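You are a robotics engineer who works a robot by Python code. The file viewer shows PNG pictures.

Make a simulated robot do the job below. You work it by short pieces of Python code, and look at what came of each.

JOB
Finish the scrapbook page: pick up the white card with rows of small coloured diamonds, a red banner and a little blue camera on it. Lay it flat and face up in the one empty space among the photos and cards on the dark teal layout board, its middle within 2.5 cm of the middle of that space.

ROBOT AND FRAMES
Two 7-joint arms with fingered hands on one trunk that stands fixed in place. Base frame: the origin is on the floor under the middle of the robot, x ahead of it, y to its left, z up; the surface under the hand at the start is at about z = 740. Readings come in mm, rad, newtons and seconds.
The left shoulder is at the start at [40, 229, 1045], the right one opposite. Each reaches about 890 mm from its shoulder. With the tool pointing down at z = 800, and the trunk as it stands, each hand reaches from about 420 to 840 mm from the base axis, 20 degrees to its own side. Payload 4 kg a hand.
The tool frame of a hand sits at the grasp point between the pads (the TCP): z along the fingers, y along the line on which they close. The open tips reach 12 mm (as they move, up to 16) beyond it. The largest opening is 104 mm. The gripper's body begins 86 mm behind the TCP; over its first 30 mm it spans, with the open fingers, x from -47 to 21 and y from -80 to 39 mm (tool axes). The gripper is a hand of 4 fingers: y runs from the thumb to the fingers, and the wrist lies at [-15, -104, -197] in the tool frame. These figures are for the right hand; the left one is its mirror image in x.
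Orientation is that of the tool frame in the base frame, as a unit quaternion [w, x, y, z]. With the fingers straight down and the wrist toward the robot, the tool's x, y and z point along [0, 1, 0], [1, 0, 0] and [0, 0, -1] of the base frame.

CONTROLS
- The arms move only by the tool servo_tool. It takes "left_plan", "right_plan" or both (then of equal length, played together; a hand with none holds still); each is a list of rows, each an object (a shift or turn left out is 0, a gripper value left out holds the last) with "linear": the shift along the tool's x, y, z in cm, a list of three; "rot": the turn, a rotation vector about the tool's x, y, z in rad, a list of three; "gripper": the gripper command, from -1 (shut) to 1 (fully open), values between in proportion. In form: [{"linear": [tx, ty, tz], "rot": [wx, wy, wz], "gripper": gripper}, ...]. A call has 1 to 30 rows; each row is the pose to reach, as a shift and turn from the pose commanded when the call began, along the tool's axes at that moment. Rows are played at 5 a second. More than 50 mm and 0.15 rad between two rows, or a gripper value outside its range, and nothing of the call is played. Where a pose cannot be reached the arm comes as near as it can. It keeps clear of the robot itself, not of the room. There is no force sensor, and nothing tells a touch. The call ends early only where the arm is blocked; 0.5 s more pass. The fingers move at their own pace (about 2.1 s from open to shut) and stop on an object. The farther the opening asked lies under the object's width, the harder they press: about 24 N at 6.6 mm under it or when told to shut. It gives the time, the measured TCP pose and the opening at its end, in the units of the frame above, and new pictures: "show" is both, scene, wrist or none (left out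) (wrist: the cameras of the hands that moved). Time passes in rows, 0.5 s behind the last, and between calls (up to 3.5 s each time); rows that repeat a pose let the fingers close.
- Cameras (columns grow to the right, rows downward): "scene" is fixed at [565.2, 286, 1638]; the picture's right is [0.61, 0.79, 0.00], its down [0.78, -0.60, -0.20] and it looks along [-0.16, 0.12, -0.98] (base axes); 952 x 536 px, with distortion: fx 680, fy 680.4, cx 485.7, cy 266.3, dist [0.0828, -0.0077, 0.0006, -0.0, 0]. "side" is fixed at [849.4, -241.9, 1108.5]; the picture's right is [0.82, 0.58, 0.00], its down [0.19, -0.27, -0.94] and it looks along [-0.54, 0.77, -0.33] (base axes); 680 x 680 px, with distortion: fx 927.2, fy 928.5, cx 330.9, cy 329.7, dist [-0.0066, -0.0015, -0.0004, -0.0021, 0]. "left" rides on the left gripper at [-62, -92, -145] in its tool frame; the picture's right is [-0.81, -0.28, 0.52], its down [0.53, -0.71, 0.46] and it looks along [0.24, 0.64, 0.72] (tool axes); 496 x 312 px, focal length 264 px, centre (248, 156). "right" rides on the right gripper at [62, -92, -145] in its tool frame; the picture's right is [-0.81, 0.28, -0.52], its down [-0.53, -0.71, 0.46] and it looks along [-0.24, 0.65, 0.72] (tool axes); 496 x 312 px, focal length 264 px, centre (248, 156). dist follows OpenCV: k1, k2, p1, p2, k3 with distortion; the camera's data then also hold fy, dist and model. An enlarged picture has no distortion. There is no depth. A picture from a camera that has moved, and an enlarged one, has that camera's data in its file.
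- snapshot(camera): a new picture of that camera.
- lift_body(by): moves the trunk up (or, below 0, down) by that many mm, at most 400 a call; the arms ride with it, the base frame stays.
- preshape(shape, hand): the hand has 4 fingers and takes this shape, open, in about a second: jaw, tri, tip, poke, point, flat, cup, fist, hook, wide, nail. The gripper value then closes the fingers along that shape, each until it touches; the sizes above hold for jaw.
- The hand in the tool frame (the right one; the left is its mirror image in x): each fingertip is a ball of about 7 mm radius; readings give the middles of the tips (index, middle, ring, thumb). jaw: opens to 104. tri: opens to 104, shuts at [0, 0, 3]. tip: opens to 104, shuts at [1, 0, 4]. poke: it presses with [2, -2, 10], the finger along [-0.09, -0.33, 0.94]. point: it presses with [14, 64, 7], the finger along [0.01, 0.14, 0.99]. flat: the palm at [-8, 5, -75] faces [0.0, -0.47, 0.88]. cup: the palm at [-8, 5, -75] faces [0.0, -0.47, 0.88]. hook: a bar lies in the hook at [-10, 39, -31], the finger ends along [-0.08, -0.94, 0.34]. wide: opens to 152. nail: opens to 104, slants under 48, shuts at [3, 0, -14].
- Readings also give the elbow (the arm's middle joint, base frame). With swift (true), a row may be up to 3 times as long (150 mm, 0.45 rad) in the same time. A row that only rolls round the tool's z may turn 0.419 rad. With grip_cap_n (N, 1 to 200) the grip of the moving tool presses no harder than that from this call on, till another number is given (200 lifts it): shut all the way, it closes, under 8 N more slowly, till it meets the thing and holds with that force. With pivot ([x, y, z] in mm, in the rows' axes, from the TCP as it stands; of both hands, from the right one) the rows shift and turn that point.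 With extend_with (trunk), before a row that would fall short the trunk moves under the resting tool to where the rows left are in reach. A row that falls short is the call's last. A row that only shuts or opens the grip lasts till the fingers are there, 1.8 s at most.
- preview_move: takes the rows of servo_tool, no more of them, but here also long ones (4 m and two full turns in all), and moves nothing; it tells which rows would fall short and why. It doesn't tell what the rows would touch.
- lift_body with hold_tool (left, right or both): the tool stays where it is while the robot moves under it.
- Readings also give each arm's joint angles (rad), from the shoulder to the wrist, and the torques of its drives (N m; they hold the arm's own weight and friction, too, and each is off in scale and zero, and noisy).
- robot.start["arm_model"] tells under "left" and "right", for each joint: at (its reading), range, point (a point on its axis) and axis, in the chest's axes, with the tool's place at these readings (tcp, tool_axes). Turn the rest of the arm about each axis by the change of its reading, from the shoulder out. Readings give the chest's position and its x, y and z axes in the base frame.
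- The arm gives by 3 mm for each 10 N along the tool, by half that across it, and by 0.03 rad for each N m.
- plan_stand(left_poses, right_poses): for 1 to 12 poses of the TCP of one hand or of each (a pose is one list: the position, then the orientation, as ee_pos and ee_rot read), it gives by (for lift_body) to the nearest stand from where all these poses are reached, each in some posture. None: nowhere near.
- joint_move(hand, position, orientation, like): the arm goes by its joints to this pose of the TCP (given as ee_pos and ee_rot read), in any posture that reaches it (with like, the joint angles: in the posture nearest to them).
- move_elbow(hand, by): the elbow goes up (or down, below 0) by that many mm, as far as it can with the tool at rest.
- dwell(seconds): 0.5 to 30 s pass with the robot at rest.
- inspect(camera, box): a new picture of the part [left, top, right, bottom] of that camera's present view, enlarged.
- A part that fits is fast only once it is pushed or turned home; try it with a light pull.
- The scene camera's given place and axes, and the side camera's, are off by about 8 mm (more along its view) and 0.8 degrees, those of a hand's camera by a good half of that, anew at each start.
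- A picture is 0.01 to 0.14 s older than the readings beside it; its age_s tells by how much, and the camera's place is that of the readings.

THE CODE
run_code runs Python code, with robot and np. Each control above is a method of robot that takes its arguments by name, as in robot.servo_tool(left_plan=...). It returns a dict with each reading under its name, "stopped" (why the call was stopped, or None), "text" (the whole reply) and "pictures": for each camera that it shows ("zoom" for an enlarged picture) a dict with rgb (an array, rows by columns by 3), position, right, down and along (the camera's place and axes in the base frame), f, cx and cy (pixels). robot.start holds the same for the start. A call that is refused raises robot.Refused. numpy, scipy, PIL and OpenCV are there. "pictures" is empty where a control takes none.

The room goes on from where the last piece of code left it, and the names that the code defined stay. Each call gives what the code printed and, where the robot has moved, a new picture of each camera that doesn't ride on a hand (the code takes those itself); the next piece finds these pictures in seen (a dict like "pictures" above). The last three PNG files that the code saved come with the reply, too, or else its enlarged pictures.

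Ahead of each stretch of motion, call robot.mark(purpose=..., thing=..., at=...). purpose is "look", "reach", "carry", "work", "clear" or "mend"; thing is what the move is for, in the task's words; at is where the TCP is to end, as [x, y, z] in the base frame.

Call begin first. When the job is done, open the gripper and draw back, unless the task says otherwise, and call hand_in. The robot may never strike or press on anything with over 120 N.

Request:
begin()

```text
The code runs in /workdir/runs/start0.
time: 0.0
left_ee_pos: [336.7, 516.2, 958.7]
left_ee_rot: [-0.001, 0.707, 0.708, 0.001]
left_width: 103.8
left_shape: jaw
left_fingertips: [[-6.7, 57.6, 3.2], [10.9, 59.5, 4.0], [27.6, 59.1, -0.5], [-0.2, -59.7, 2.0]]
left_joint angles: [-0.318, 1.105, 1.129, 2.152, 1.408, -1.794, 0.155]
left_joint torques: [2.76, 16.08, 5.58, 0.25, 0.03, 0.59, 0.05]
left_elbow: [9.9, 544.1, 917.1]
right_ee_pos: [551.7, 106.5, 904.2]
right_ee_rot: [0.0, 0.707, 0.707, 0.0]
right_width: 103.4
right_shape: jaw
right_fingertips: [[5.5, 58.5, 4.1], [-11.5, 59.0, 3.9], [-28.1, 59.9, 0.5], [0.0, -58.8, 1.7]]
right_joint angles: [1.836, 0.059, -1.696, 1.566, -1.967, 1.429, -1.583]
right_joint torques: [18.66, 0.66, 7.8, -3.6, -0.6, -0.13, 0.05]
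right_elbow: [375.1, -221.1, 1132.3]
trunk travel left (down, up): [-250.0, 257.0]
chest position: [13.2, 0.3, 1045.5]
chest axes: [[0.9999, 0.0004, -0.0134], [-0.0004, 1.0, -0.0001], [0.0134, 0.0001, 0.9999]]
at 0 s; pictures: scene, side
```

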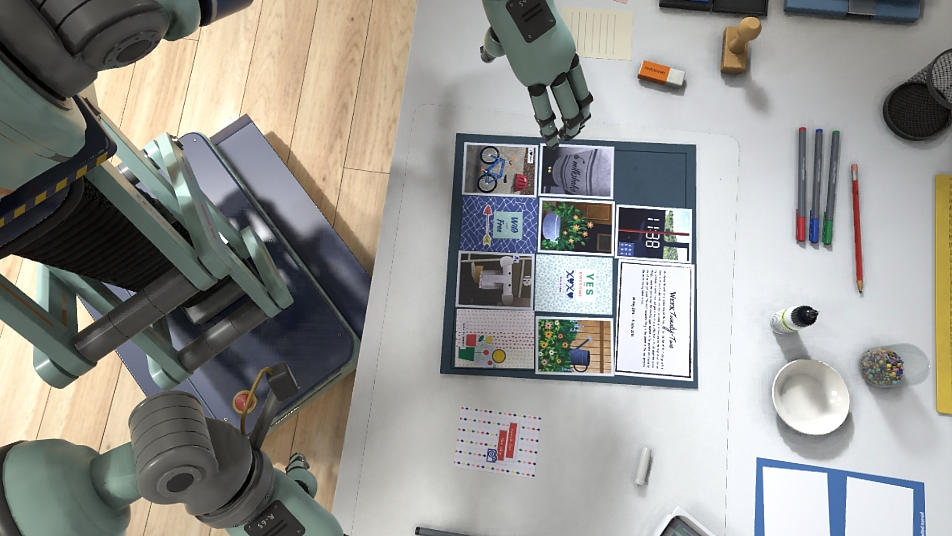

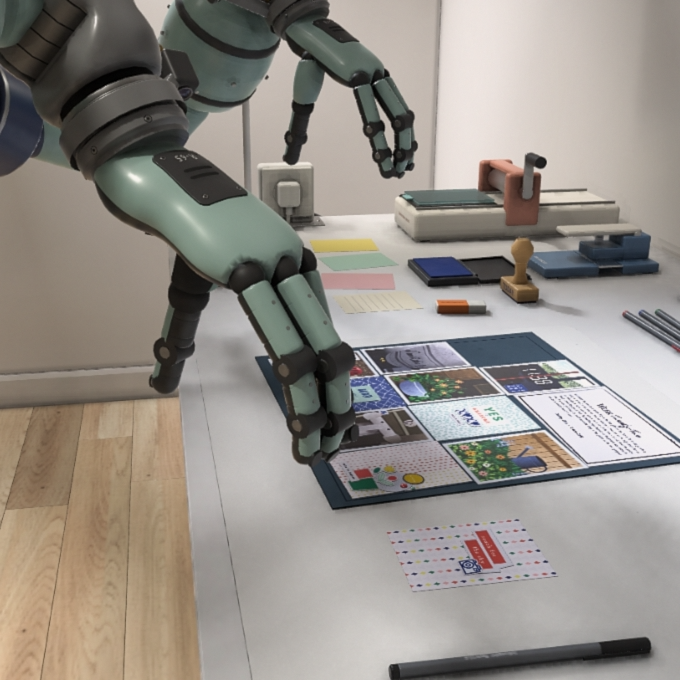

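```python
print(robot.start.keys())
for k,v in robot.start['pictures'].items():
    print(k,{a:(b if a!='rgb' else b.shape) for a,b in v.items()})
print(robot.start['arm_model'])
z1=robot.inspect(camera='scene',box=[420,380,580,500])
z2=robot.inspect(camera='scene',box=[580,115,740,235])
z3=robot.inspect(camera='side',box=[370,480,580,630])
print(z1['text'])
print({a:(b if a!='rgb' else b.shape) for a,b in z1['pictures']['zoom'].items()})
```

```text
dict_keys(['stopped', 'text', 'time', 'left_ee_pos', 'left_ee_rot', 'left_width', 'left_shape', 'left_fingertips', 'left_joint angles', 'left_joint torques', 'left_elbow', 'right_ee_pos', 'right_ee_rot', 'right_width', 'right_shape', 'right_fingertips', 'right_joint angles', 'right_joint torques', 'right_elbow', 'trunk travel left (down, up)', 'chest position', 'chest axes', 'pictures', 'arm_model'])
scene {'position': array([ 565.2,  286. , 1638. ]), 'right': array([0.6098, 0.7925, 0.    ]), 'down': array([ 0.7763, -0.5973, -0.2015]), 'along': array([-0.1597,  0.1229, -0.9795]), 'f': 680.0, 'cx': 485.7, 'cy': 266.3, 'fy': 680.4, 'dist': array([ 0.0828, -0.0077,  0.0006, -0.    ,  0.    ]), 'model': 'radial', 'age_s': 0.075, 'rgb': (536, 952, 3)}
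right {'position': array([ 462.5,  168.9, 1049.4]), 'right': array([ 0.2752, -0.8105,  0.517 ]), 'down': array([-0.7136, -0.5326, -0.455 ]), 'along': array([ 0.6442, -0.2437, -0.725 ]), 'f': 264.2, 'cx': 248.0, 'cy': 156.0, 'age_s': 0.04, 'rgb': (312, 496, 3)}
left {'position': array([ 245.4,  453.9, 1102.4]), 'right': array([-0.2759, -0.8102, -0.5172]), 'down': array([-0.7143,  0.5329, -0.4536]), 'along': array([ 0.6431,  0.2443, -0.7257]), 'f': 264.2, 'cx': 248.0, 'cy': 156.0, 'age_s': 0.019, 'rgb': (312, 496, 3)}
side {'position': array([ 849.4, -241.9, 1108.5]), 'right': array([0.8171, 0.5765, 0.    ]), 'down': array([ 0.1905, -0.27  , -0.9438]), 'along': array([-0.5441,  0.7712, -0.3304]), 'f': 927.2, 'cx': 330.9, 'cy': 329.7, 'fy': 928.5, 'dist': array([-0.0066, -0.0015, -0.0004, -0.0021,  0.    ]), 'model': 'radial', 'age_s': 0.114, 'rgb': (680, 680, 3)}
{'left': {'at': [-0.31852, 1.10497, 1.1301, 2.15217, 1.40831, -1.79455, 0.15516], 'range': [[-1.15192, 2.96706], [-0.40143, 2.56563], [-2.56563, 2.56563], [0.03491, 2.51327], [-2.86234, 2.86234], [-2.00713, 2.00713], [-3.00197, 3.00197]], 'point': [[26.0, 157.9, 0.7], [26.0, 228.8, 0.7], [12.1, 321.2, -43.6], [-0.7, 549.0, -127.3], [69.0, 563.3, -49.5], [201.4, 530.8, 116.2], [235.6, 531.0, 73.1]], 'axis': [[0.0, -1.0, -0.0001], [0.9538, 0.0, -0.3004], [0.1349, -0.8935, 0.4283], [0.7481, -0.1916, -0.6353], [-0.6171, 0.1512, -0.7723], [-0.1197, -0.988, -0.0978], [-0.6215, -0.0022, 0.7834]], 'slides': [False, False, False, False, False, False, False], 'tcp': [310.7, 516.3, -78.4], 'tool_axes': [[-0.0014, 1.0, 0.0017], [0.9997, 0.0013, 0.0249], [0.0249, 0.0018, -0.9997]]}, 'right': {'at': [1.83696, 0.05934, -1.69646, 1.56556, -1.96681, 1.42977, -1.58266], 'range': [[-1.15192, 2.96706], [-0.40143, 2.56563], [-2.56563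, 2.56563], [0.03491, 2.51327], [-2.86234, 2.86234], [-2.00713, 2.00713], [-3.00197, 3.00197]], 'point': [[26.0, -158.0, 0.7], [26.0, -229.0, 0.7], [125.2, -235.1, 29.2], [359.3, -219.3, 92.4], [398.2, -121.3, 90.4], [418.9, 91.1, 68.4], [453.2, 91.1, 25.4]], 'axis': [[0.0, -1.0, -0.0001], [0.2759, 0.0, -0.9612], [0.9595, -0.0594, 0.2754], [-0.2666, 0.1251, 0.9557], [0.0963, 0.99, -0.1028], [-0.782, 0.0114, -0.6232], [0.6232, 0.0001, -0.782]], 'slides': [False, False, False, False, False, False, False], 'tcp': [528.6, 106.1, -126.0], 'tool_axes': [[-0.0004, 1.0, -0.0002], [0.9996, 0.0004, 0.0271], [0.0271, -0.0002, -0.9996]]}}
4.55 times; it has an f, cx and cy of its own
{'position': array([ 565.2,  286. , 1638. ]), 'right': array([0.6098, 0.7925, 0.    ]), 'down': array([ 0.7763, -0.5973, -0.2015]), 'along': array([-0.1597,  0.1229, -0.9795]), 'f': 3091.0, 'cx': 411.4, 'cy': -514.6, 'age_s': 0.075, 'rgb': (537, 952, 3)}
at 0 s; pictures: 002_zoom.png, 003_zoom.png, 004_zoom.png
```

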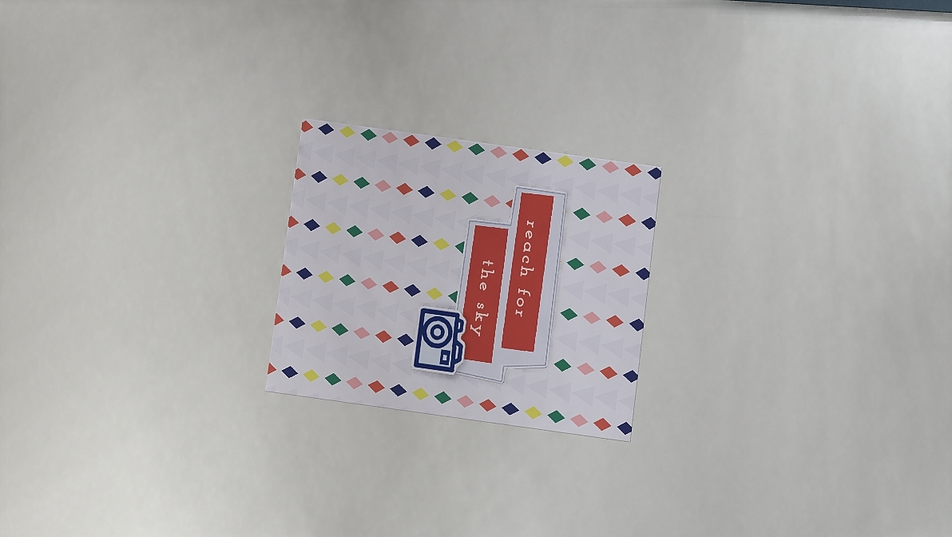

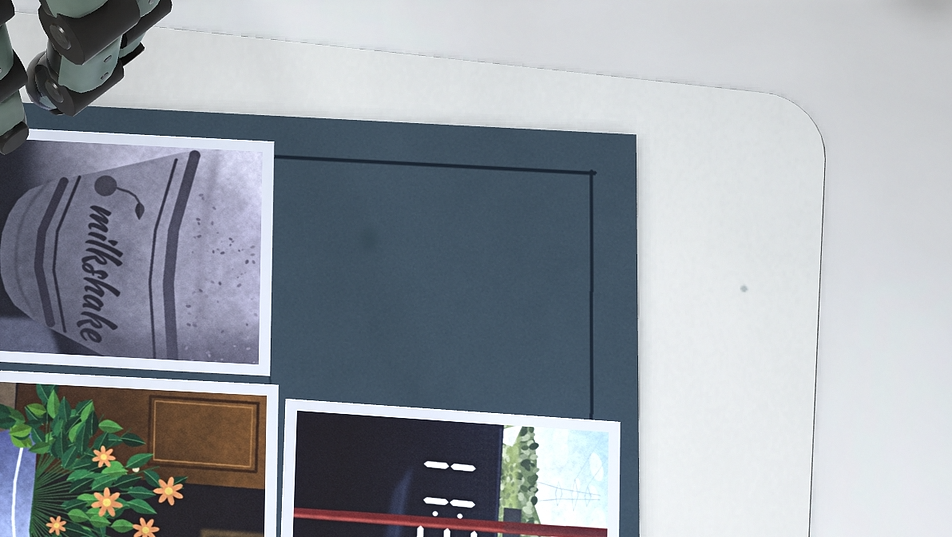

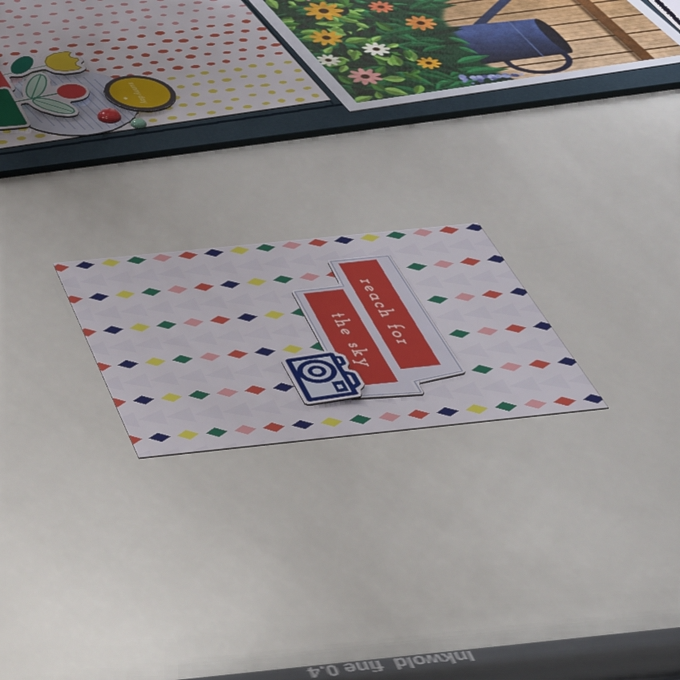

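```python
import cv2
from PIL import Image
from scipy.spatial.transform import Rotation as R
np.set_printoptions(precision=1,suppress=True,linewidth=160)
def ray(p,u,v):
    if 'dist' in p and p['dist'] is not None:
        K=np.array([[p['f'],0,p['cx']],[0,p.get('fy',p['f']),p['cy']],[0,0,1]])
        x,y=cv2.undistortPoints(np.array([[[u,v]]],float),K,np.array(p['dist'],float))[0,0]
    else:
        x=(u-p['cx'])/p['f'];y=(v-p['cy'])/p.get('fy',p['f'])
    d=p['along']+x*p['right']+y*p['down']
    return d/np.linalg.norm(d)
def onz(p,u,v,z=740):
    d=ray(p,u,v);o=p['position']
    return o+d*(z-o[2])/d[2]
def proj(p,X):
    d=np.array(X,float)-p['position']
    c=np.array([d@p['right'],d@p['down'],d@p['along']])
    K=np.array([[p['f'],0,p['cx']],[0,p.get('fy',p['f']),p['cy']],[0,0,1]])
    D=np.array(p['dist'],float) if 'dist' in p else np.zeros(5)
    return cv2.projectPoints(c[None],np.zeros(3),np.zeros(3),K,D)[0][0,0]
def tri(obs):
    A=np.zeros((3,3));b=np.zeros(3)
    for p,u,v in obs:
        d=ray(p,u,v);M=np.eye(3)-np.outer(d,d);A+=M;b+=M@p['position']
    X=np.linalg.solve(A,b)
    return X,[np.linalg.norm(np.cross(X-p['position'],ray(p,u,v))) for p,u,v in obs]
P=robot.start['pictures']
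Z1=z1['pictures']['zoom'];Z2=z2['pictures']['zoom'];Z3=z3['pictures']['zoom']
cs=[(302,120),(661,167),(630.5,441.5),(265.5,390.5)]
cd=[(54,264),(481,223),(608,408),(139,458)]
for a,b in zip(cs,cd):
    print(onz(Z1,*a),onz(Z3,*b),tri([(Z1,*a),(Z3,*b)]))
print('board')
for a,b in [((456,133),(256,357)),((696,145),(531,332)),((697,388),None),((440,373),(333,507))]:
    print(onz(P['scene'],*a), None if b is None else (onz(P['side'],*b),tri([(P['scene'],*a),(P['side'],*b)])))
print('edge')
for a in [(417,0),(397,130),(372,280),(350,420),(334,510)]: print(onz(P['scene'],*a))
for a in [(180,400),(190,540),(201,675)]: print(onz(P['side'],*a))
Image.fromarray(P['right']['rgb']).resize((992,624),Image.LANCZOS).save('r.png')
Image.fromarray(P['left']['rgb']).resize((992,624),Image.LANCZOS).save('l.png')
Image.fromarray(P['scene']['rgb']).resize((1904,1072),Image.LANCZOS).save('s.png')
```

```text
[545.9 261.6 740. ] [537.8 271.8 740. ] (array([545.3, 261.3, 747.9]), [np.float64(0.9578205767510055), np.float64(0.9578205767511717)])
[618.5 334.4 740. ] [610.4 345.2 740. ] (array([616.7, 333.4, 747.9]), [np.float64(1.3796274131199957), np.float64(1.379627413120399)])
[671.8 281.1 740. ] [663.9 291.1 740. ] (array([669.3, 280.5, 748. ]), [np.float64(1.621375783073622), np.float64(1.6213757830735607)])
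[598.8 208.7 740. ] [591.7 218.5 740. ] (array([597.8, 209. , 747.8]), [np.float64(0.7454090097109278), np.float64(0.7454090097110689)])
board
[242.5 481.9 740. ] (array([227.4, 495.5, 740. ]), (array([243.9, 478.9, 748.6]), [np.float64(1.9119465354871175), np.float64(1.911946535487264)]))
[460.5 734.1 740. ] (array([443. , 749.4, 740. ]), (array([457.3, 727.2, 749.5]), [np.float64(4.820099431252483), np.float64(4.820099431252448)]))
[711.3 516.8 740. ] None
[494.9 265.  740. ] (array([484.4, 278.3, 740. ]), (array([494.9, 264.8, 749.8]), [np.float64(0.8320972803031895), np.float64(0.8320972803032157)]))
edge
[ 46.6 559.7 740. ]
[188.8 419.  740. ]
[340.7 266.6 740. ]
[471.9 138.8 740. ]
[548.3  61.9 740. ]
[241.8 360.6 740. ]
[426.2 179.6 740. ]
[531.8  77.  740. ]
at 0 s; pictures: r.png, l.png, s.png
```

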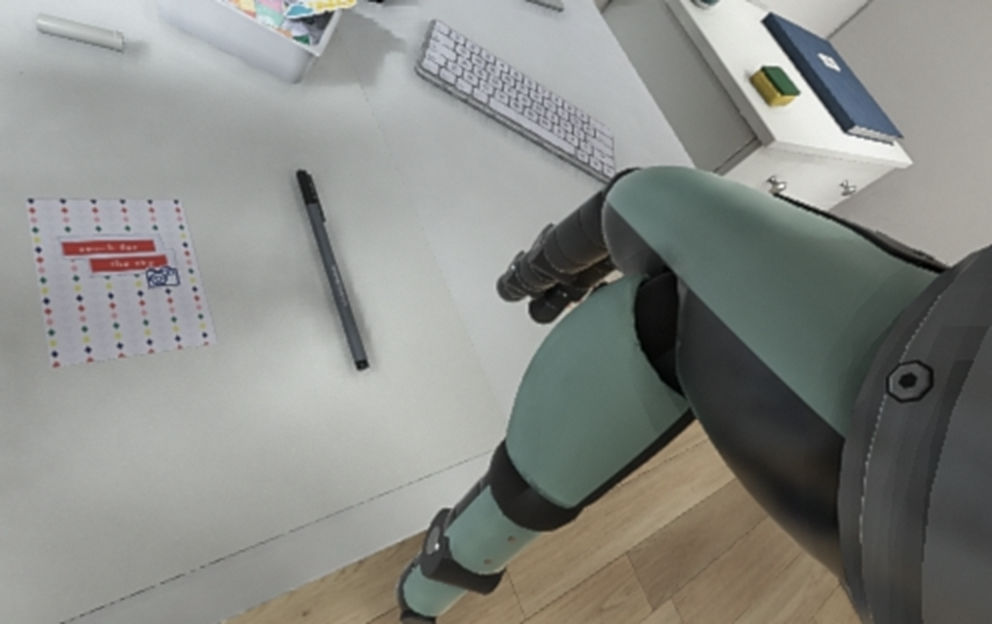

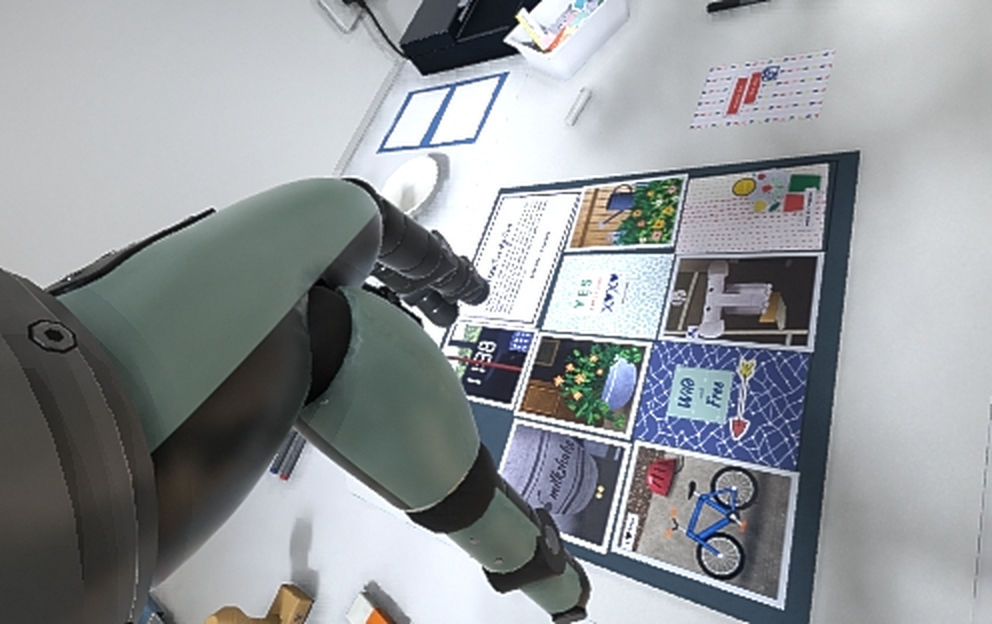

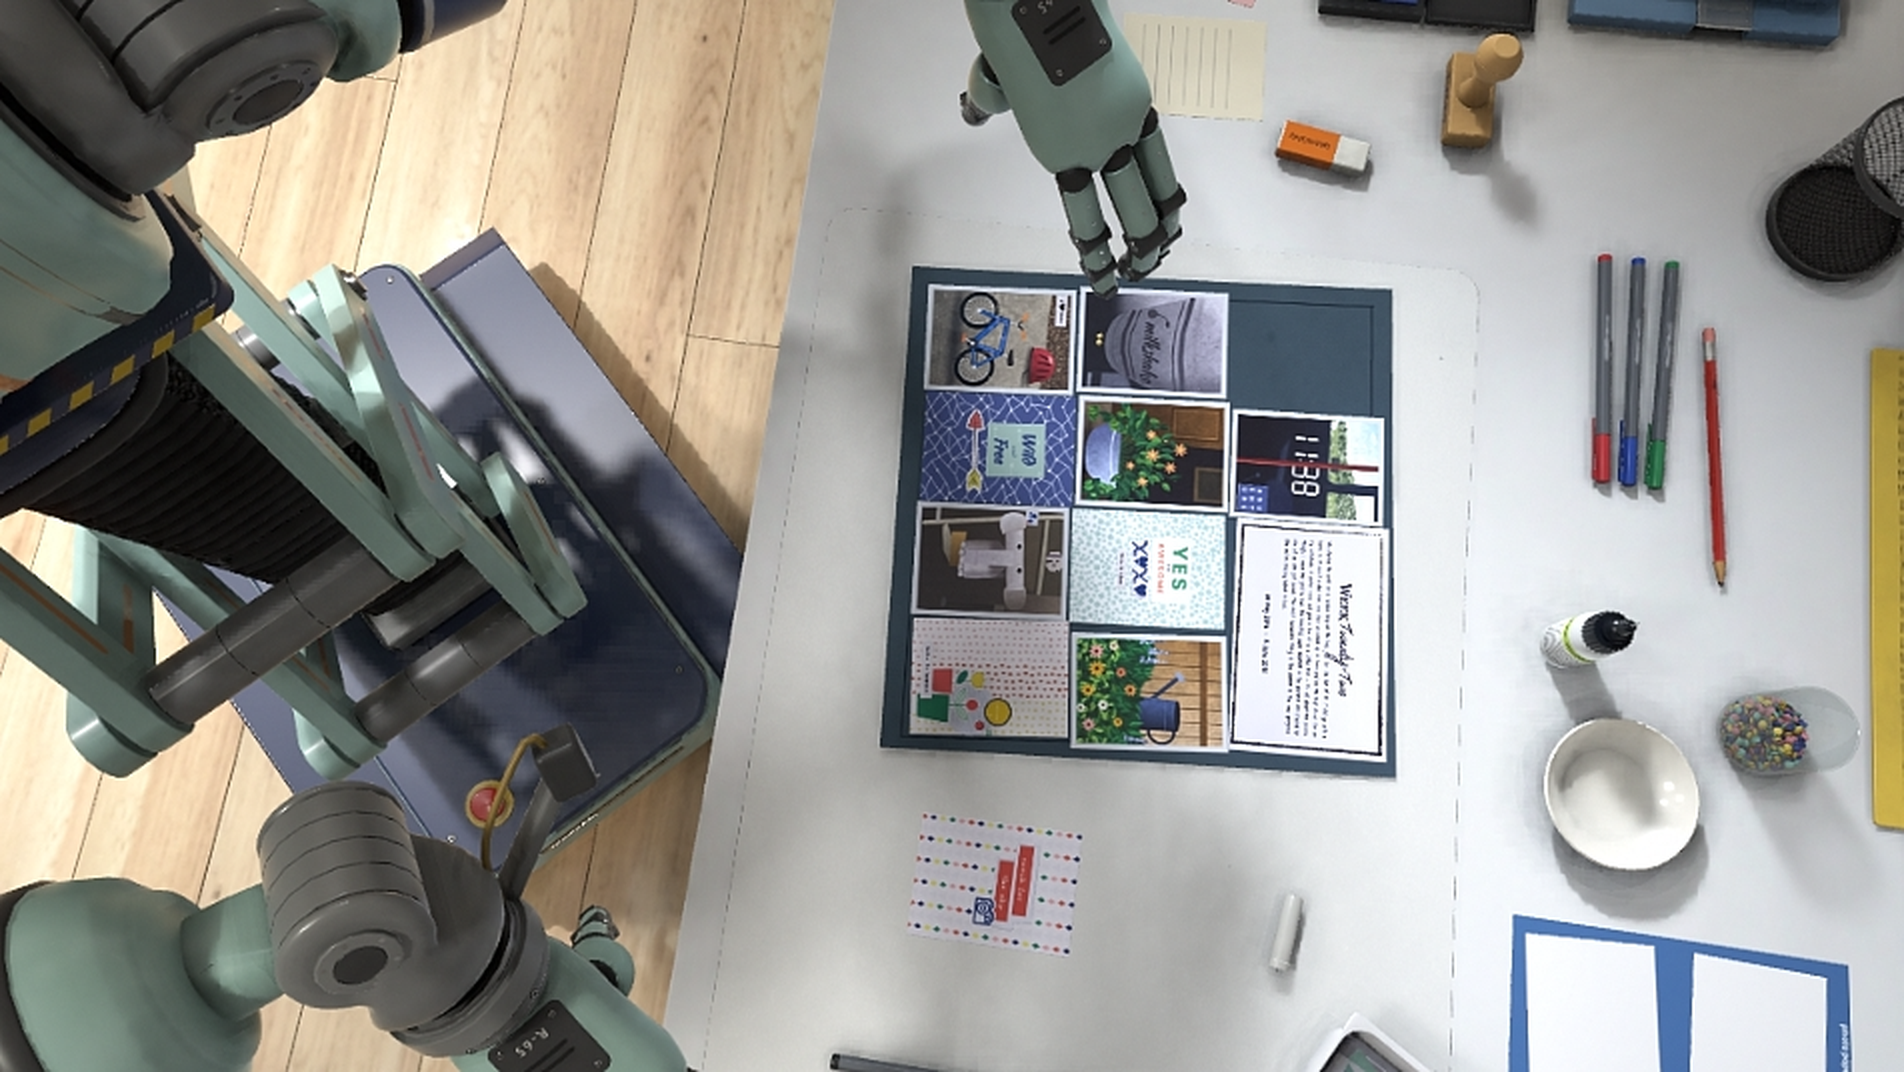

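```python
a=robot.inspect(camera='side',box=[140,480,340,680])
b=robot.inspect(camera='side',box=[130,230,390,490])
c=robot.inspect(camera='side',box=[260,20,440,200])
Zs_edge=a['pictures']['zoom'];Zs_r=b['pictures']['zoom'];Zs_l=c['pictures']['zoom']
print(robot.start['text'])
```

```text
time: 0.0
left_ee_pos: [336.7, 516.2, 958.7]
left_ee_rot: [-0.001, 0.707, 0.708, 0.001]
left_width: 103.8
left_shape: jaw
left_fingertips: [[-6.7, 57.6, 3.2], [10.9, 59.5, 4.0], [27.6, 59.1, -0.5], [-0.2, -59.7, 2.0]]
left_joint angles: [-0.318, 1.105, 1.129, 2.152, 1.408, -1.794, 0.155]
left_joint torques: [2.76, 16.08, 5.58, 0.25, 0.03, 0.59, 0.05]
left_elbow: [9.9, 544.1, 917.1]
right_ee_pos: [551.7, 106.5, 904.2]
right_ee_rot: [0.0, 0.707, 0.707, 0.0]
right_width: 103.4
right_shape: jaw
right_fingertips: [[5.5, 58.5, 4.1], [-11.5, 59.0, 3.9], [-28.1, 59.9, 0.5], [0.0, -58.8, 1.7]]
right_joint angles: [1.836, 0.059, -1.696, 1.566, -1.967, 1.429, -1.583]
right_joint torques: [18.66, 0.66, 7.8, -3.6, -0.6, -0.13, 0.05]
right_elbow: [375.1, -221.1, 1132.3]
trunk travel left (down, up): [-250.0, 257.0]
chest position: [13.2, 0.3, 1045.5]
chest axes: [[0.9999, 0.0004, -0.0134], [-0.0004, 1.0, -0.0001], [0.0134, 0.0001, 0.9999]]
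at 0 s; pictures: 005_zoom.png, 006_zoom.png, 007_zoom.png
```

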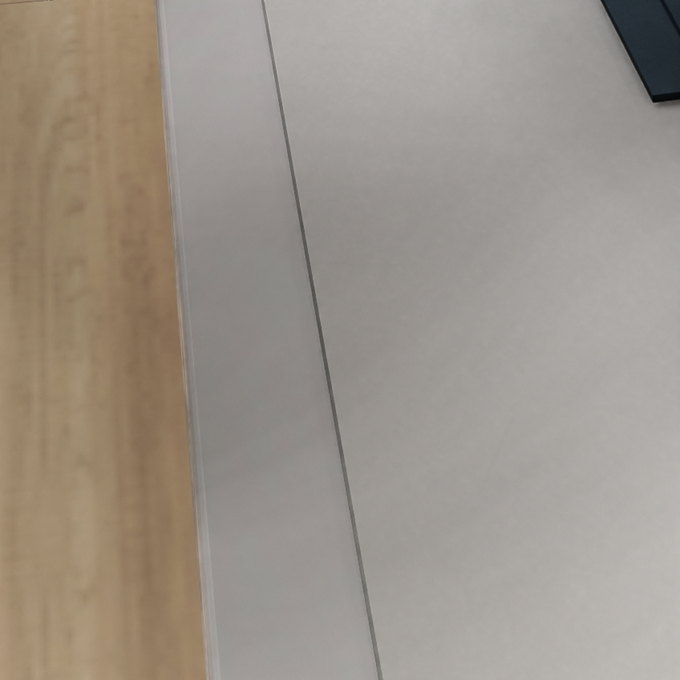

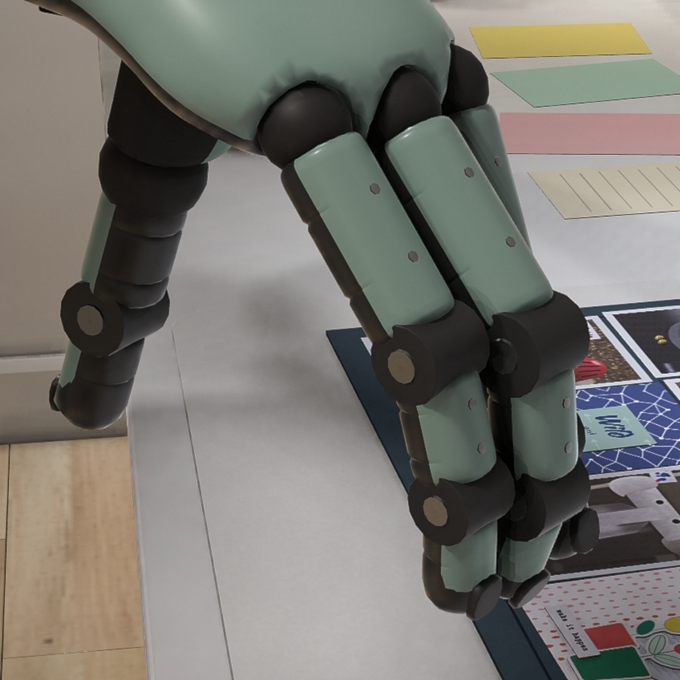

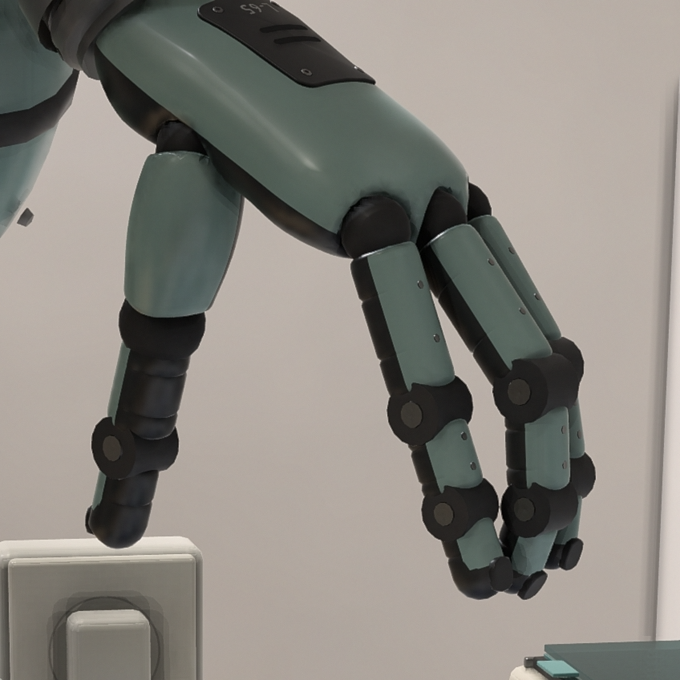

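```python
a=robot.inspect(camera='right',box=[0,85,160,195]);Zr=a['pictures']['zoom']
b=robot.inspect(camera='left',box=[290,10,450,110]);Zl=b['pictures']['zoom']
c=robot.inspect(camera='left',box=[220,60,496,312]);Zl2=c['pictures']['zoom']
for z in (Zr,Zl,Zl2): print({a:(b if a!='rgb' else b.shape) for a,b in z.items()})
```

```text
{'position': array([ 462.5,  168.9, 1049.4]), 'right': array([ 0.3, -0.8,  0.5]), 'down': array([-0.7, -0.5, -0.5]), 'along': array([ 0.6, -0.2, -0.7]), 'f': 749.3, 'cx': 703.4, 'cy': 201.4, 'age_s': 0.04, 'rgb': (312, 496, 3)}
{'position': array([ 245.4,  453.9, 1102.4]), 'right': array([-0.3, -0.8, -0.5]), 'down': array([-0.7,  0.5, -0.5]), 'along': array([ 0.6,  0.2, -0.7]), 'f': 819.0, 'cx': -130.2, 'cy': 453.6, 'age_s': 0.019, 'rgb': (312, 496, 3)}
{'position': array([ 245.4,  453.9, 1102.4]), 'right': array([-0.3, -0.8, -0.5]), 'down': array([-0.7,  0.5, -0.5]), 'along': array([ 0.6,  0.2, -0.7]), 'f': 327.1, 'cx': 189.0, 'cy': 118.9, 'age_s': 0.019, 'rgb': (312, 496, 3)}
at 0 s; pictures: 008_zoom.png, 009_zoom.png, 010_zoom.png
```

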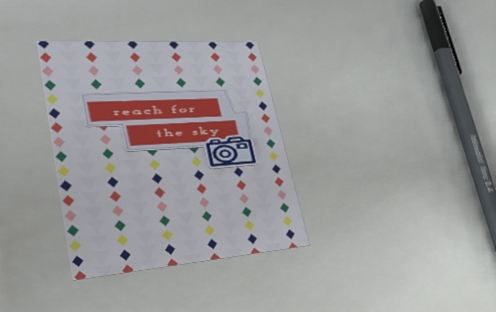

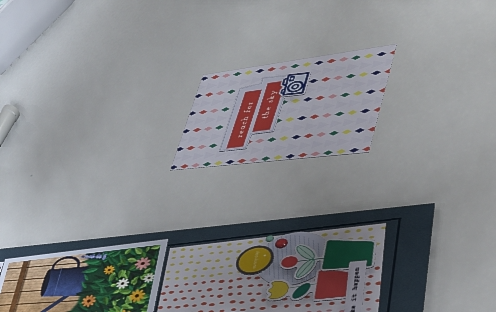

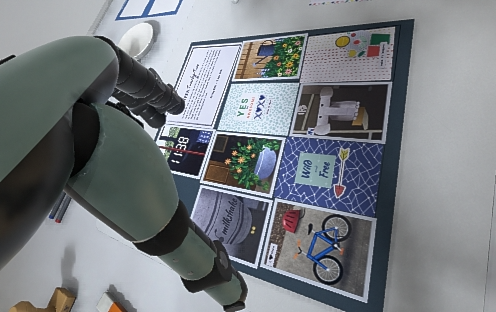

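```python
a=robot.inspect(camera='scene',box=[460,20,620,160]);Zc_l=a['pictures']['zoom']
b=robot.inspect(camera='scene',box=[240,420,380,510]);Zc_r=b['pictures']['zoom']
def rot(q): return R.from_quat([q[1],q[2],q[3],q[0]]).as_matrix()
def tips(r,h):
    return np.array(r[h+'_ee_pos'])+np.array(r[h+'_fingertips'])@rot(r[h+'_ee_rot']).T
S=robot.start
def mark(p,pts,name,rad=7,scale=1):
    im=np.ascontiguousarray(p['rgb']).copy()
    if scale!=1: im=cv2.resize(im,None,fx=scale,fy=scale,interpolation=cv2.INTER_CUBIC)
    for X in pts:
        u=proj(p,X);r=rad*p['f']/((X-p['position'])@p['along'])
        cv2.circle(im,(int(round((u[0]+.5)*scale-.5)),int(round((u[1]+.5)*scale-.5))),max(2,int(r*scale)),(255,0,0),1)
    if name: Image.fromarray(im).save(name)
    return im
T=np.vstack([tips(S,'left'),tips(S,'right')]);print(T)
mark(Zc_l,T,'a.png');mark(Zc_r,T,'b.png')
Image.fromarray(np.hstack([mark(Zs_l,T,None),mark(Zs_r,T,None)])).save('c.png')
for z in (Zc_l,Zc_r,Zs_l,Zs_r): print([proj(z,x) for x in T])
```

```text
[[394.3 509.6 955.5]
 [396.2 527.2 954.7]
 [395.8 543.9 959.3]
 [277.  515.9 956.7]
 [610.2 112.  900.1]
 [610.7  95.  900.3]
 [611.6  78.4 903.7]
 [492.9 106.5 902.5]]
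[array([532.8, 477.4]), array([586.8, 446.6]), array([635.3, 404. ]), array([289. , 149.8]), array([-154.9, 2043.4]), array([-206.7, 2087.3]), array([-259.1, 2134.7]), array([-428.3, 1690.4])]
[array([ 1932.7, -1640.2]), array([ 2016.3, -1687.9]), array([ 2091.3, -1753.9]), array([ 1555.1, -2147.4]), array([867.8, 784.8]), array([787.6, 852.8]), array([706.5, 926.2]), array([444.4, 238.1])]
[array([511.6, 589.3]), array([553.9, 583.1]), array([586.2, 556.2]), array([153.2, 537.9]), array([ 330.6, 1579.1]), array([ 260.9, 1625.5]), array([ 191.1, 1651.7]), array([-328.7, 1381.2])]
[array([ 694.7, -140.5]), array([ 724.1, -144.8]), array([ 746.5, -163.5]), array([ 446.1, -176.2]), array([569.2, 546.3]), array([520.8, 578.5]), array([472.4, 596.7]), array([111.7, 409. ])]
at 0 s; pictures: a.png, b.png, c.png
```

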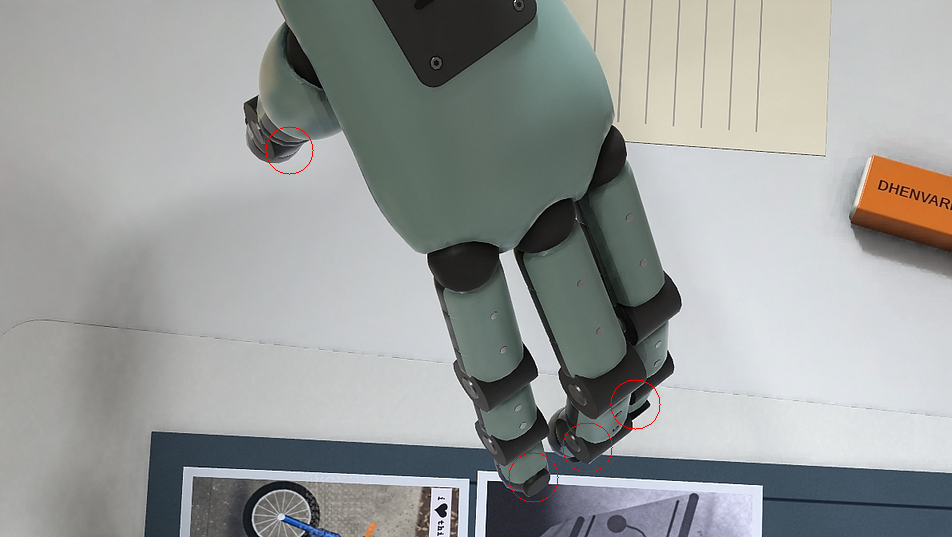

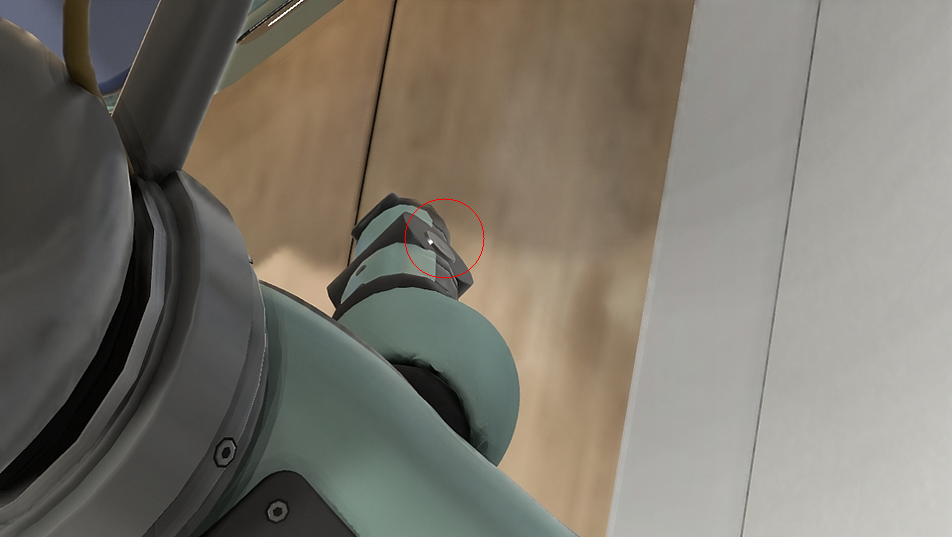

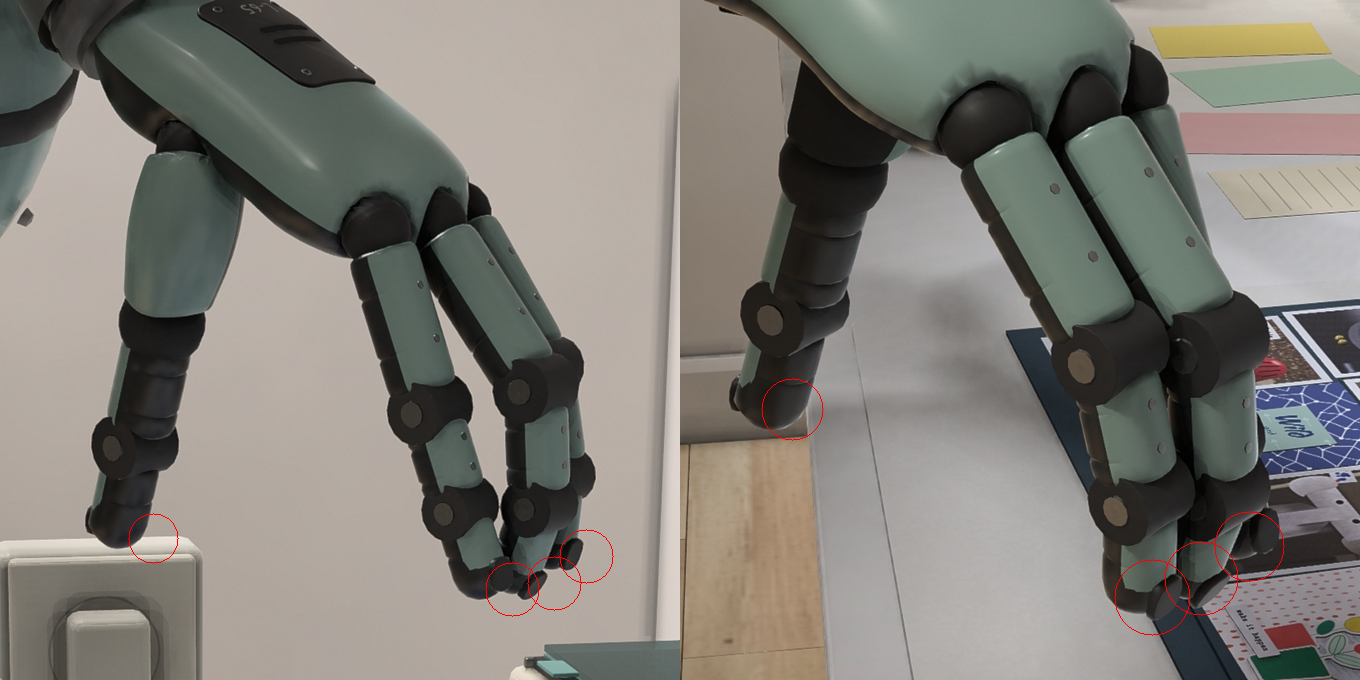

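```python
from scipy.optimize import least_squares
a=robot.inspect(camera='scene',box=[420,110,720,400]);Zb=a['pictures']['zoom']
cams=['scene','side','left','right']
def corr(p,x):
    # x: 3 shift, 3 rot in camera's own axes
    B=np.array([p['right'],p['down'],p['along']]).T
    U,_,Vt=np.linalg.svd(B);B=U@Vt
    B2=B@R.from_rotvec(x[3:]).as_matrix()
    q=dict(p);q['position']=p['position']+B@x[:3];q['right'],q['down'],q['along']=B2.T
    return q
obs=[]  # (cam,pic,name,u,v,sigma px)
for n,s_,d_,r_,l_ in zip('ABCD',cs,cd,[(74,280),(37,40.5),(258,42),(309.5,245)],[(369,152),(170.5,169),(202,74),(396,45)]):
    obs+=[('scene',Z1,n,*s_,1.5),('side',Z3,n,*d_,1.5),('right',Zr,n,*r_,1.2),('left',Zl,n,*l_,1.2)]
obs+=[('scene',P['scene'],'bNR',440.3,373,.7),('side',Zs_edge,'bNR',653,95,2),('left',Zl,'bNR',434.5,203.5,1.2),
('scene',Zc_l,'bNL',152,432,1.5),('side',Zs_r,'bNL',325,330,1.5),
('scene',P['scene'],'bFR',697.5,388,.7),('left',Zl2,'bFR',191,42,1.2),
('scene',Z2,'bFL',636.5,134.5,1.5),('side',P['side'],'bFL',531,332,1),
('scene',Zc_l,'bike',183,467,1.5),('left',Zl2,'bike',367,302,1.2)]
anch=[('side',Zs_l,T[3],119,520,4),('side',Zs_l,T[0],477,573,4),('side',Zs_r,T[7],94,396,5),('side',Zs_r,T[6],453,581,5),
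('scene',Zc_l,T[3],272,140,5),('scene',Zc_r,T[7],402,237,8)]
names=list('ABCD')+['bNR','bNL','bFR','bFL','bike']
X0={n:onz([o for o in obs if o[2]==n][0][1],*[o for o in obs if o[2]==n][0][3:5])[:2] for n in names}
def unpack(x):
    C={c:x[6*i:6*i+6] for i,c in enumerate(cams)};z=x[24];hb=x[25]
    X={n:np.r_[x[26+2*i:28+2*i],z+(0.4 if n in 'ABCD' else hb)] for i,n in enumerate(names)}
    return C,z,hb,X
def res(x):
    C,z,hb,X=unpack(x);r=[]
    for c,p,n,u,v,s in obs: r+=list((proj(corr(p,C[c]),X[n])-[u,v])/s)
    for c,p,Y,u,v,s in anch: r+=list((proj(corr(p,C[c]),Y)-[u,v])/s)
    for c in cams:
        k=1 if c in('scene','side') else .55
        r+=list(C[c][:3]/(k*np.array([4,4,7])))+list(C[c][3:]/(k*0.009))
    r+=[(z-740)/8,(hb-2.5)/1]
    return np.array(r)
x0=np.r_[np.zeros(24),740,2.5,np.concatenate([X0[n] for n in names])]
sol=least_squares(res,x0,x_scale='jac');C,zt,hb,X=unpack(sol.x)
cov=np.linalg.inv(sol.jac.T@sol.jac)
print(zt,hb,np.sqrt(np.diag(cov))[24:30],sol.cost)
for c in cams: print(c,C[c][:3],np.degrees(C[c][3:]))
U=np.array([1,1,0])/2**.5;V=np.array([-1,1,0])/2**.5;W=np.array([0,0,1.])
def uv(p): return np.array([p@U,p@V,p[2]])
for n in names: print(n,X[n],uv(X[n]))
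print(res(sol.x))
print('edge')
for a in [(417,0),(397,130),(372,280),(350,420)]: print(uv(onz(corr(P['scene'],C['scene']),*a,zt)))
for a in [(694,0),(650,280),(608,536)]: print(uv(onz(corr(Zc_r,C['scene']),*a,zt)))
for a in [(157,0),(183,340),(207,678)]: print(uv(onz(corr(Zs_edge,C['side']),*a,zt)))
print('mat',[uv(onz(corr(Zs_edge,C['side']),*a,zt)) for a in [(264,0),(380,678)]])
```

```text
741.3621024247249 2.221400053896853 [1.1 0.5 0.9 0.9 0.9 1.1] 11.826488831448845
scene [3.2 0.5 7.3] [-0.   0.1 -0.2]
side [-1.5  0.5 -1.4] [-0.3  0.7 -0.1]
left [-1.8  1.  -6.7] [0.  0.2 0.1]
right [ 2.7 -0.1 -4.3] [0.2 0.1 0.1]
A [549.1 266.4 741.8] [ 576.7 -199.9  741.8]
B [621.1 338.4 741.8] [ 678.5 -199.9  741.8]
C [673.6 285.7 741.8] [ 678.3 -274.3  741.8]
D [601.5 214.  741.8] [ 576.7 -274.   741.8]
bNR [498.8 269.2 743.6] [ 543.1 -162.3  743.6]
bNL [249.2 483.  743.6] [517.8 165.3 743.6]
bFR [712.4 519.4 743.6] [ 871.  -136.4  743.6]
bFL [463.1 733.6 743.6] [846.2 191.3 743.6]
bike [266.8 483.7 743.6] [530.7 153.4 743.6]
[ 0.5 -0.5  0.   0.3  0.3  0.6 -0.3 -0.4  0.5  0.6 -1.3  0.5 -0.1 -0.7 -0.7  0.4 -0.5 -0.1  0.4 -0.1 -0.1 -0.5  0.8  0.4  0.  -0.3  0.6 -0.3  0.1  0.4  0.5
 -0.7 -0.6  0.2  0.1 -0.3 -0.2 -0.1 -0.3 -0.2  0.4  0.3 -0.   0.1  0.   0.2 -0.1 -0.   0.4 -0.5 -0.1  0.4 -0.4  0.7 -0.  -0.1  0.  -0.2 -0.7 -0.3 -0.2  0.
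  0.8 -0.4  0.2  0.5  0.8  0.1  1.  -0.1  0.2 -0.4 -0.4  0.1 -0.2 -0.5  1.3 -0.2 -0.8  0.4 -1.7  0.   0.6  0.2  1.2 -0.  -1.1  0.6  0.3  0.3  0.2 -0.3]
edge
[434.1 357.5 741.4]
[435.7 159.6 741.4]
[435.9 -53.4 741.4]
[ 438.8 -234.6  741.4]
[ 435.6 -233.7  741.4]
[ 436.3 -291.3  741.4]
[ 436.6 -342.6  741.4]
[435.  -95.3 741.4]
[ 435.1 -235.2  741.4]
[ 434.8 -333.5  741.4]
mat [array([460.1, -99.7, 741.4]), array([ 463.6, -338.5,  741.4])]
at 0 s; pictures: 013_zoom.png
```

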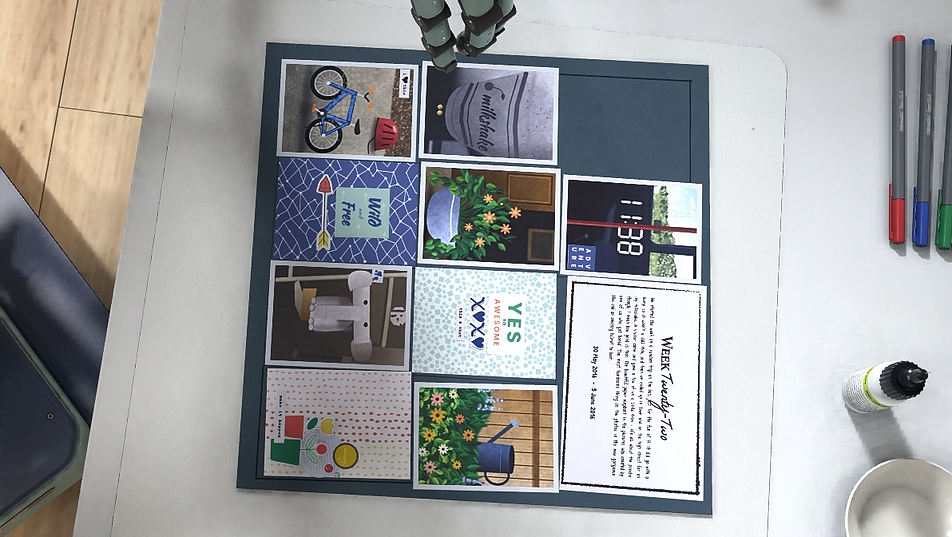

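```python
Zbc=corr(Zb,C['scene']);zb=zt+hb
bc=(X['bNR']+X['bNL']+X['bFR']+X['bFL'])/4
e1=(X['bFR']-X['bNR']+X['bFL']-X['bNL']);e1/=np.linalg.norm(e1);e2=np.cross(W,e1)
print('board centre',bc,'angle',np.degrees(np.arctan2(e1[1],e1[0])))
def bf(p): return np.array([(p-bc)@e1,(p-bc)@e2])
items={'bike':[(281,59),(419,63),(417,162),(277,156)],'milk':[(421,61),(559,67),(557,165),(418,160)],
'plant':[(420,161),(561,168),(559,270),(417,263)],'clock':[(563,174),(702,182),(702,283),(560,274)],'can':[(413,382),(558,385),(558,492),(412,488)],
'dots':[(268,368),(411,372),(410,479),(263,475)],'week':[(560,275),(706,285),(704,501),(559,491)]}
for k,v in items.items():
    q=np.array([bf(onz(Zbc,*a,zb)) for a in v]);print(k,q.mean(0),q.ravel())
Z2c=corr(Z2,C['scene'])
print('line corner',bf(onz(Z2c,594,172,zb)),'milk',bf(onz(Z2c,274,141,zb)),bf(onz(Z2c,270,376,zb)),'clock',bf(onz(Z2c,285,399,zb)),bf(onz(Z2c,620,421,zb)))
def xyz(u,v,z): return u*U+v*V+z*W
def quat(M):
    q=R.from_matrix(M).as_quat();return [q[3],q[0],q[1],q[2]]
cmd={h:(np.array(S[h+'_ee_pos']),rot(S[h+'_ee_rot'])) for h in('left','right')}
def gv(w): return float(np.clip(2*w/104-1,-1,1))
def rows(h,poses):
    p0,R0=cmd[h];out=[]
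    for t in poses:
        p,M=t[0],t[1]
        r={'linear':[float(a) for a in R0.T@(p-p0)/10],'rot':[float(a) for a in R.from_matrix(R0.T@M).as_rotvec()]}
        if len(t)>2 and t[2] is not None: r['gripper']=gv(t[2])
        out.append(r)
    return out
RE=np.array([U,-V,-W]).T
RP=np.array([e1,-e2,-W]).T
slot=bc+103*e1+114*e2;print('slot',slot,uv(slot))
pl=[(xyz(645,-237,790),RE),(xyz(645,-237,752),RE),(xyz(466,-237,752),RE),(xyz(415,-237,747),RE),(xyz(450,-220,820),RE),(slot-30*e1+70*W,RP),(slot-30*e1+15*W,RP)]
pr=[(np.array([530,-100,920.]),cmd['right'][1])]*len(pl)
r=robot.preview_move(left_plan=rows('left',pl),right_plan=rows('right',pr));print(r['text'])
```

```text
board centre [480.9 501.3 743.6] angle 49.51724834506705
bike [-100.6  115. ] [-152.7  151.8  -50.1  154.2  -48.6   77.5 -151.1   76.5]
milk [  2.8 118.1] [-48.6 155.9  54.  156.7  53.7  80.8 -47.9  79. ]
plant [ 5.2 40.2] [-46.4  78.4  56.7  78.6  56.4   2.2 -45.7   1.8]
clock [108.5  36.3] [ 58.2  74.1 159.5  73.6 159.   -1.8  57.2  -0.7]
can [   6.8 -119.8] [ -45.2  -84.4   57.   -81.    58.2 -155.6  -43.  -158.3]
dots [ -96.6 -116.1] [-148.   -79.9  -46.9  -77.3  -44.6 -152.2 -146.8 -154.9]
week [109.3 -78.9] [  57.2   -1.5  161.9   -3.1  159.4 -156.3   58.9 -154.9]
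line corner [152.1 151.4] milk [ 53.7 156.1] [53.7 80.7] clock [58.3 73.7] [159.5  72.2]
slot [461.  653.7 743.6] [788.2 136.2 743.6]
every row is in reach
left fingertips at the last pose, as now bent (base frame): [[480.0, 589.0, 755.0], [491.0, 601.0, 754.0], [503.0, 613.0, 758.0], [394.0, 669.0, 756.0]]
right fingertips at the last pose, as now bent (base frame): [[588.0, -95.0, 918.0], [589.0, -112.0, 917.0], [589.0, -129.0, 921.0], [471.0, -101.0, 919.0]]
at 0 s; pictures: scene, side
```

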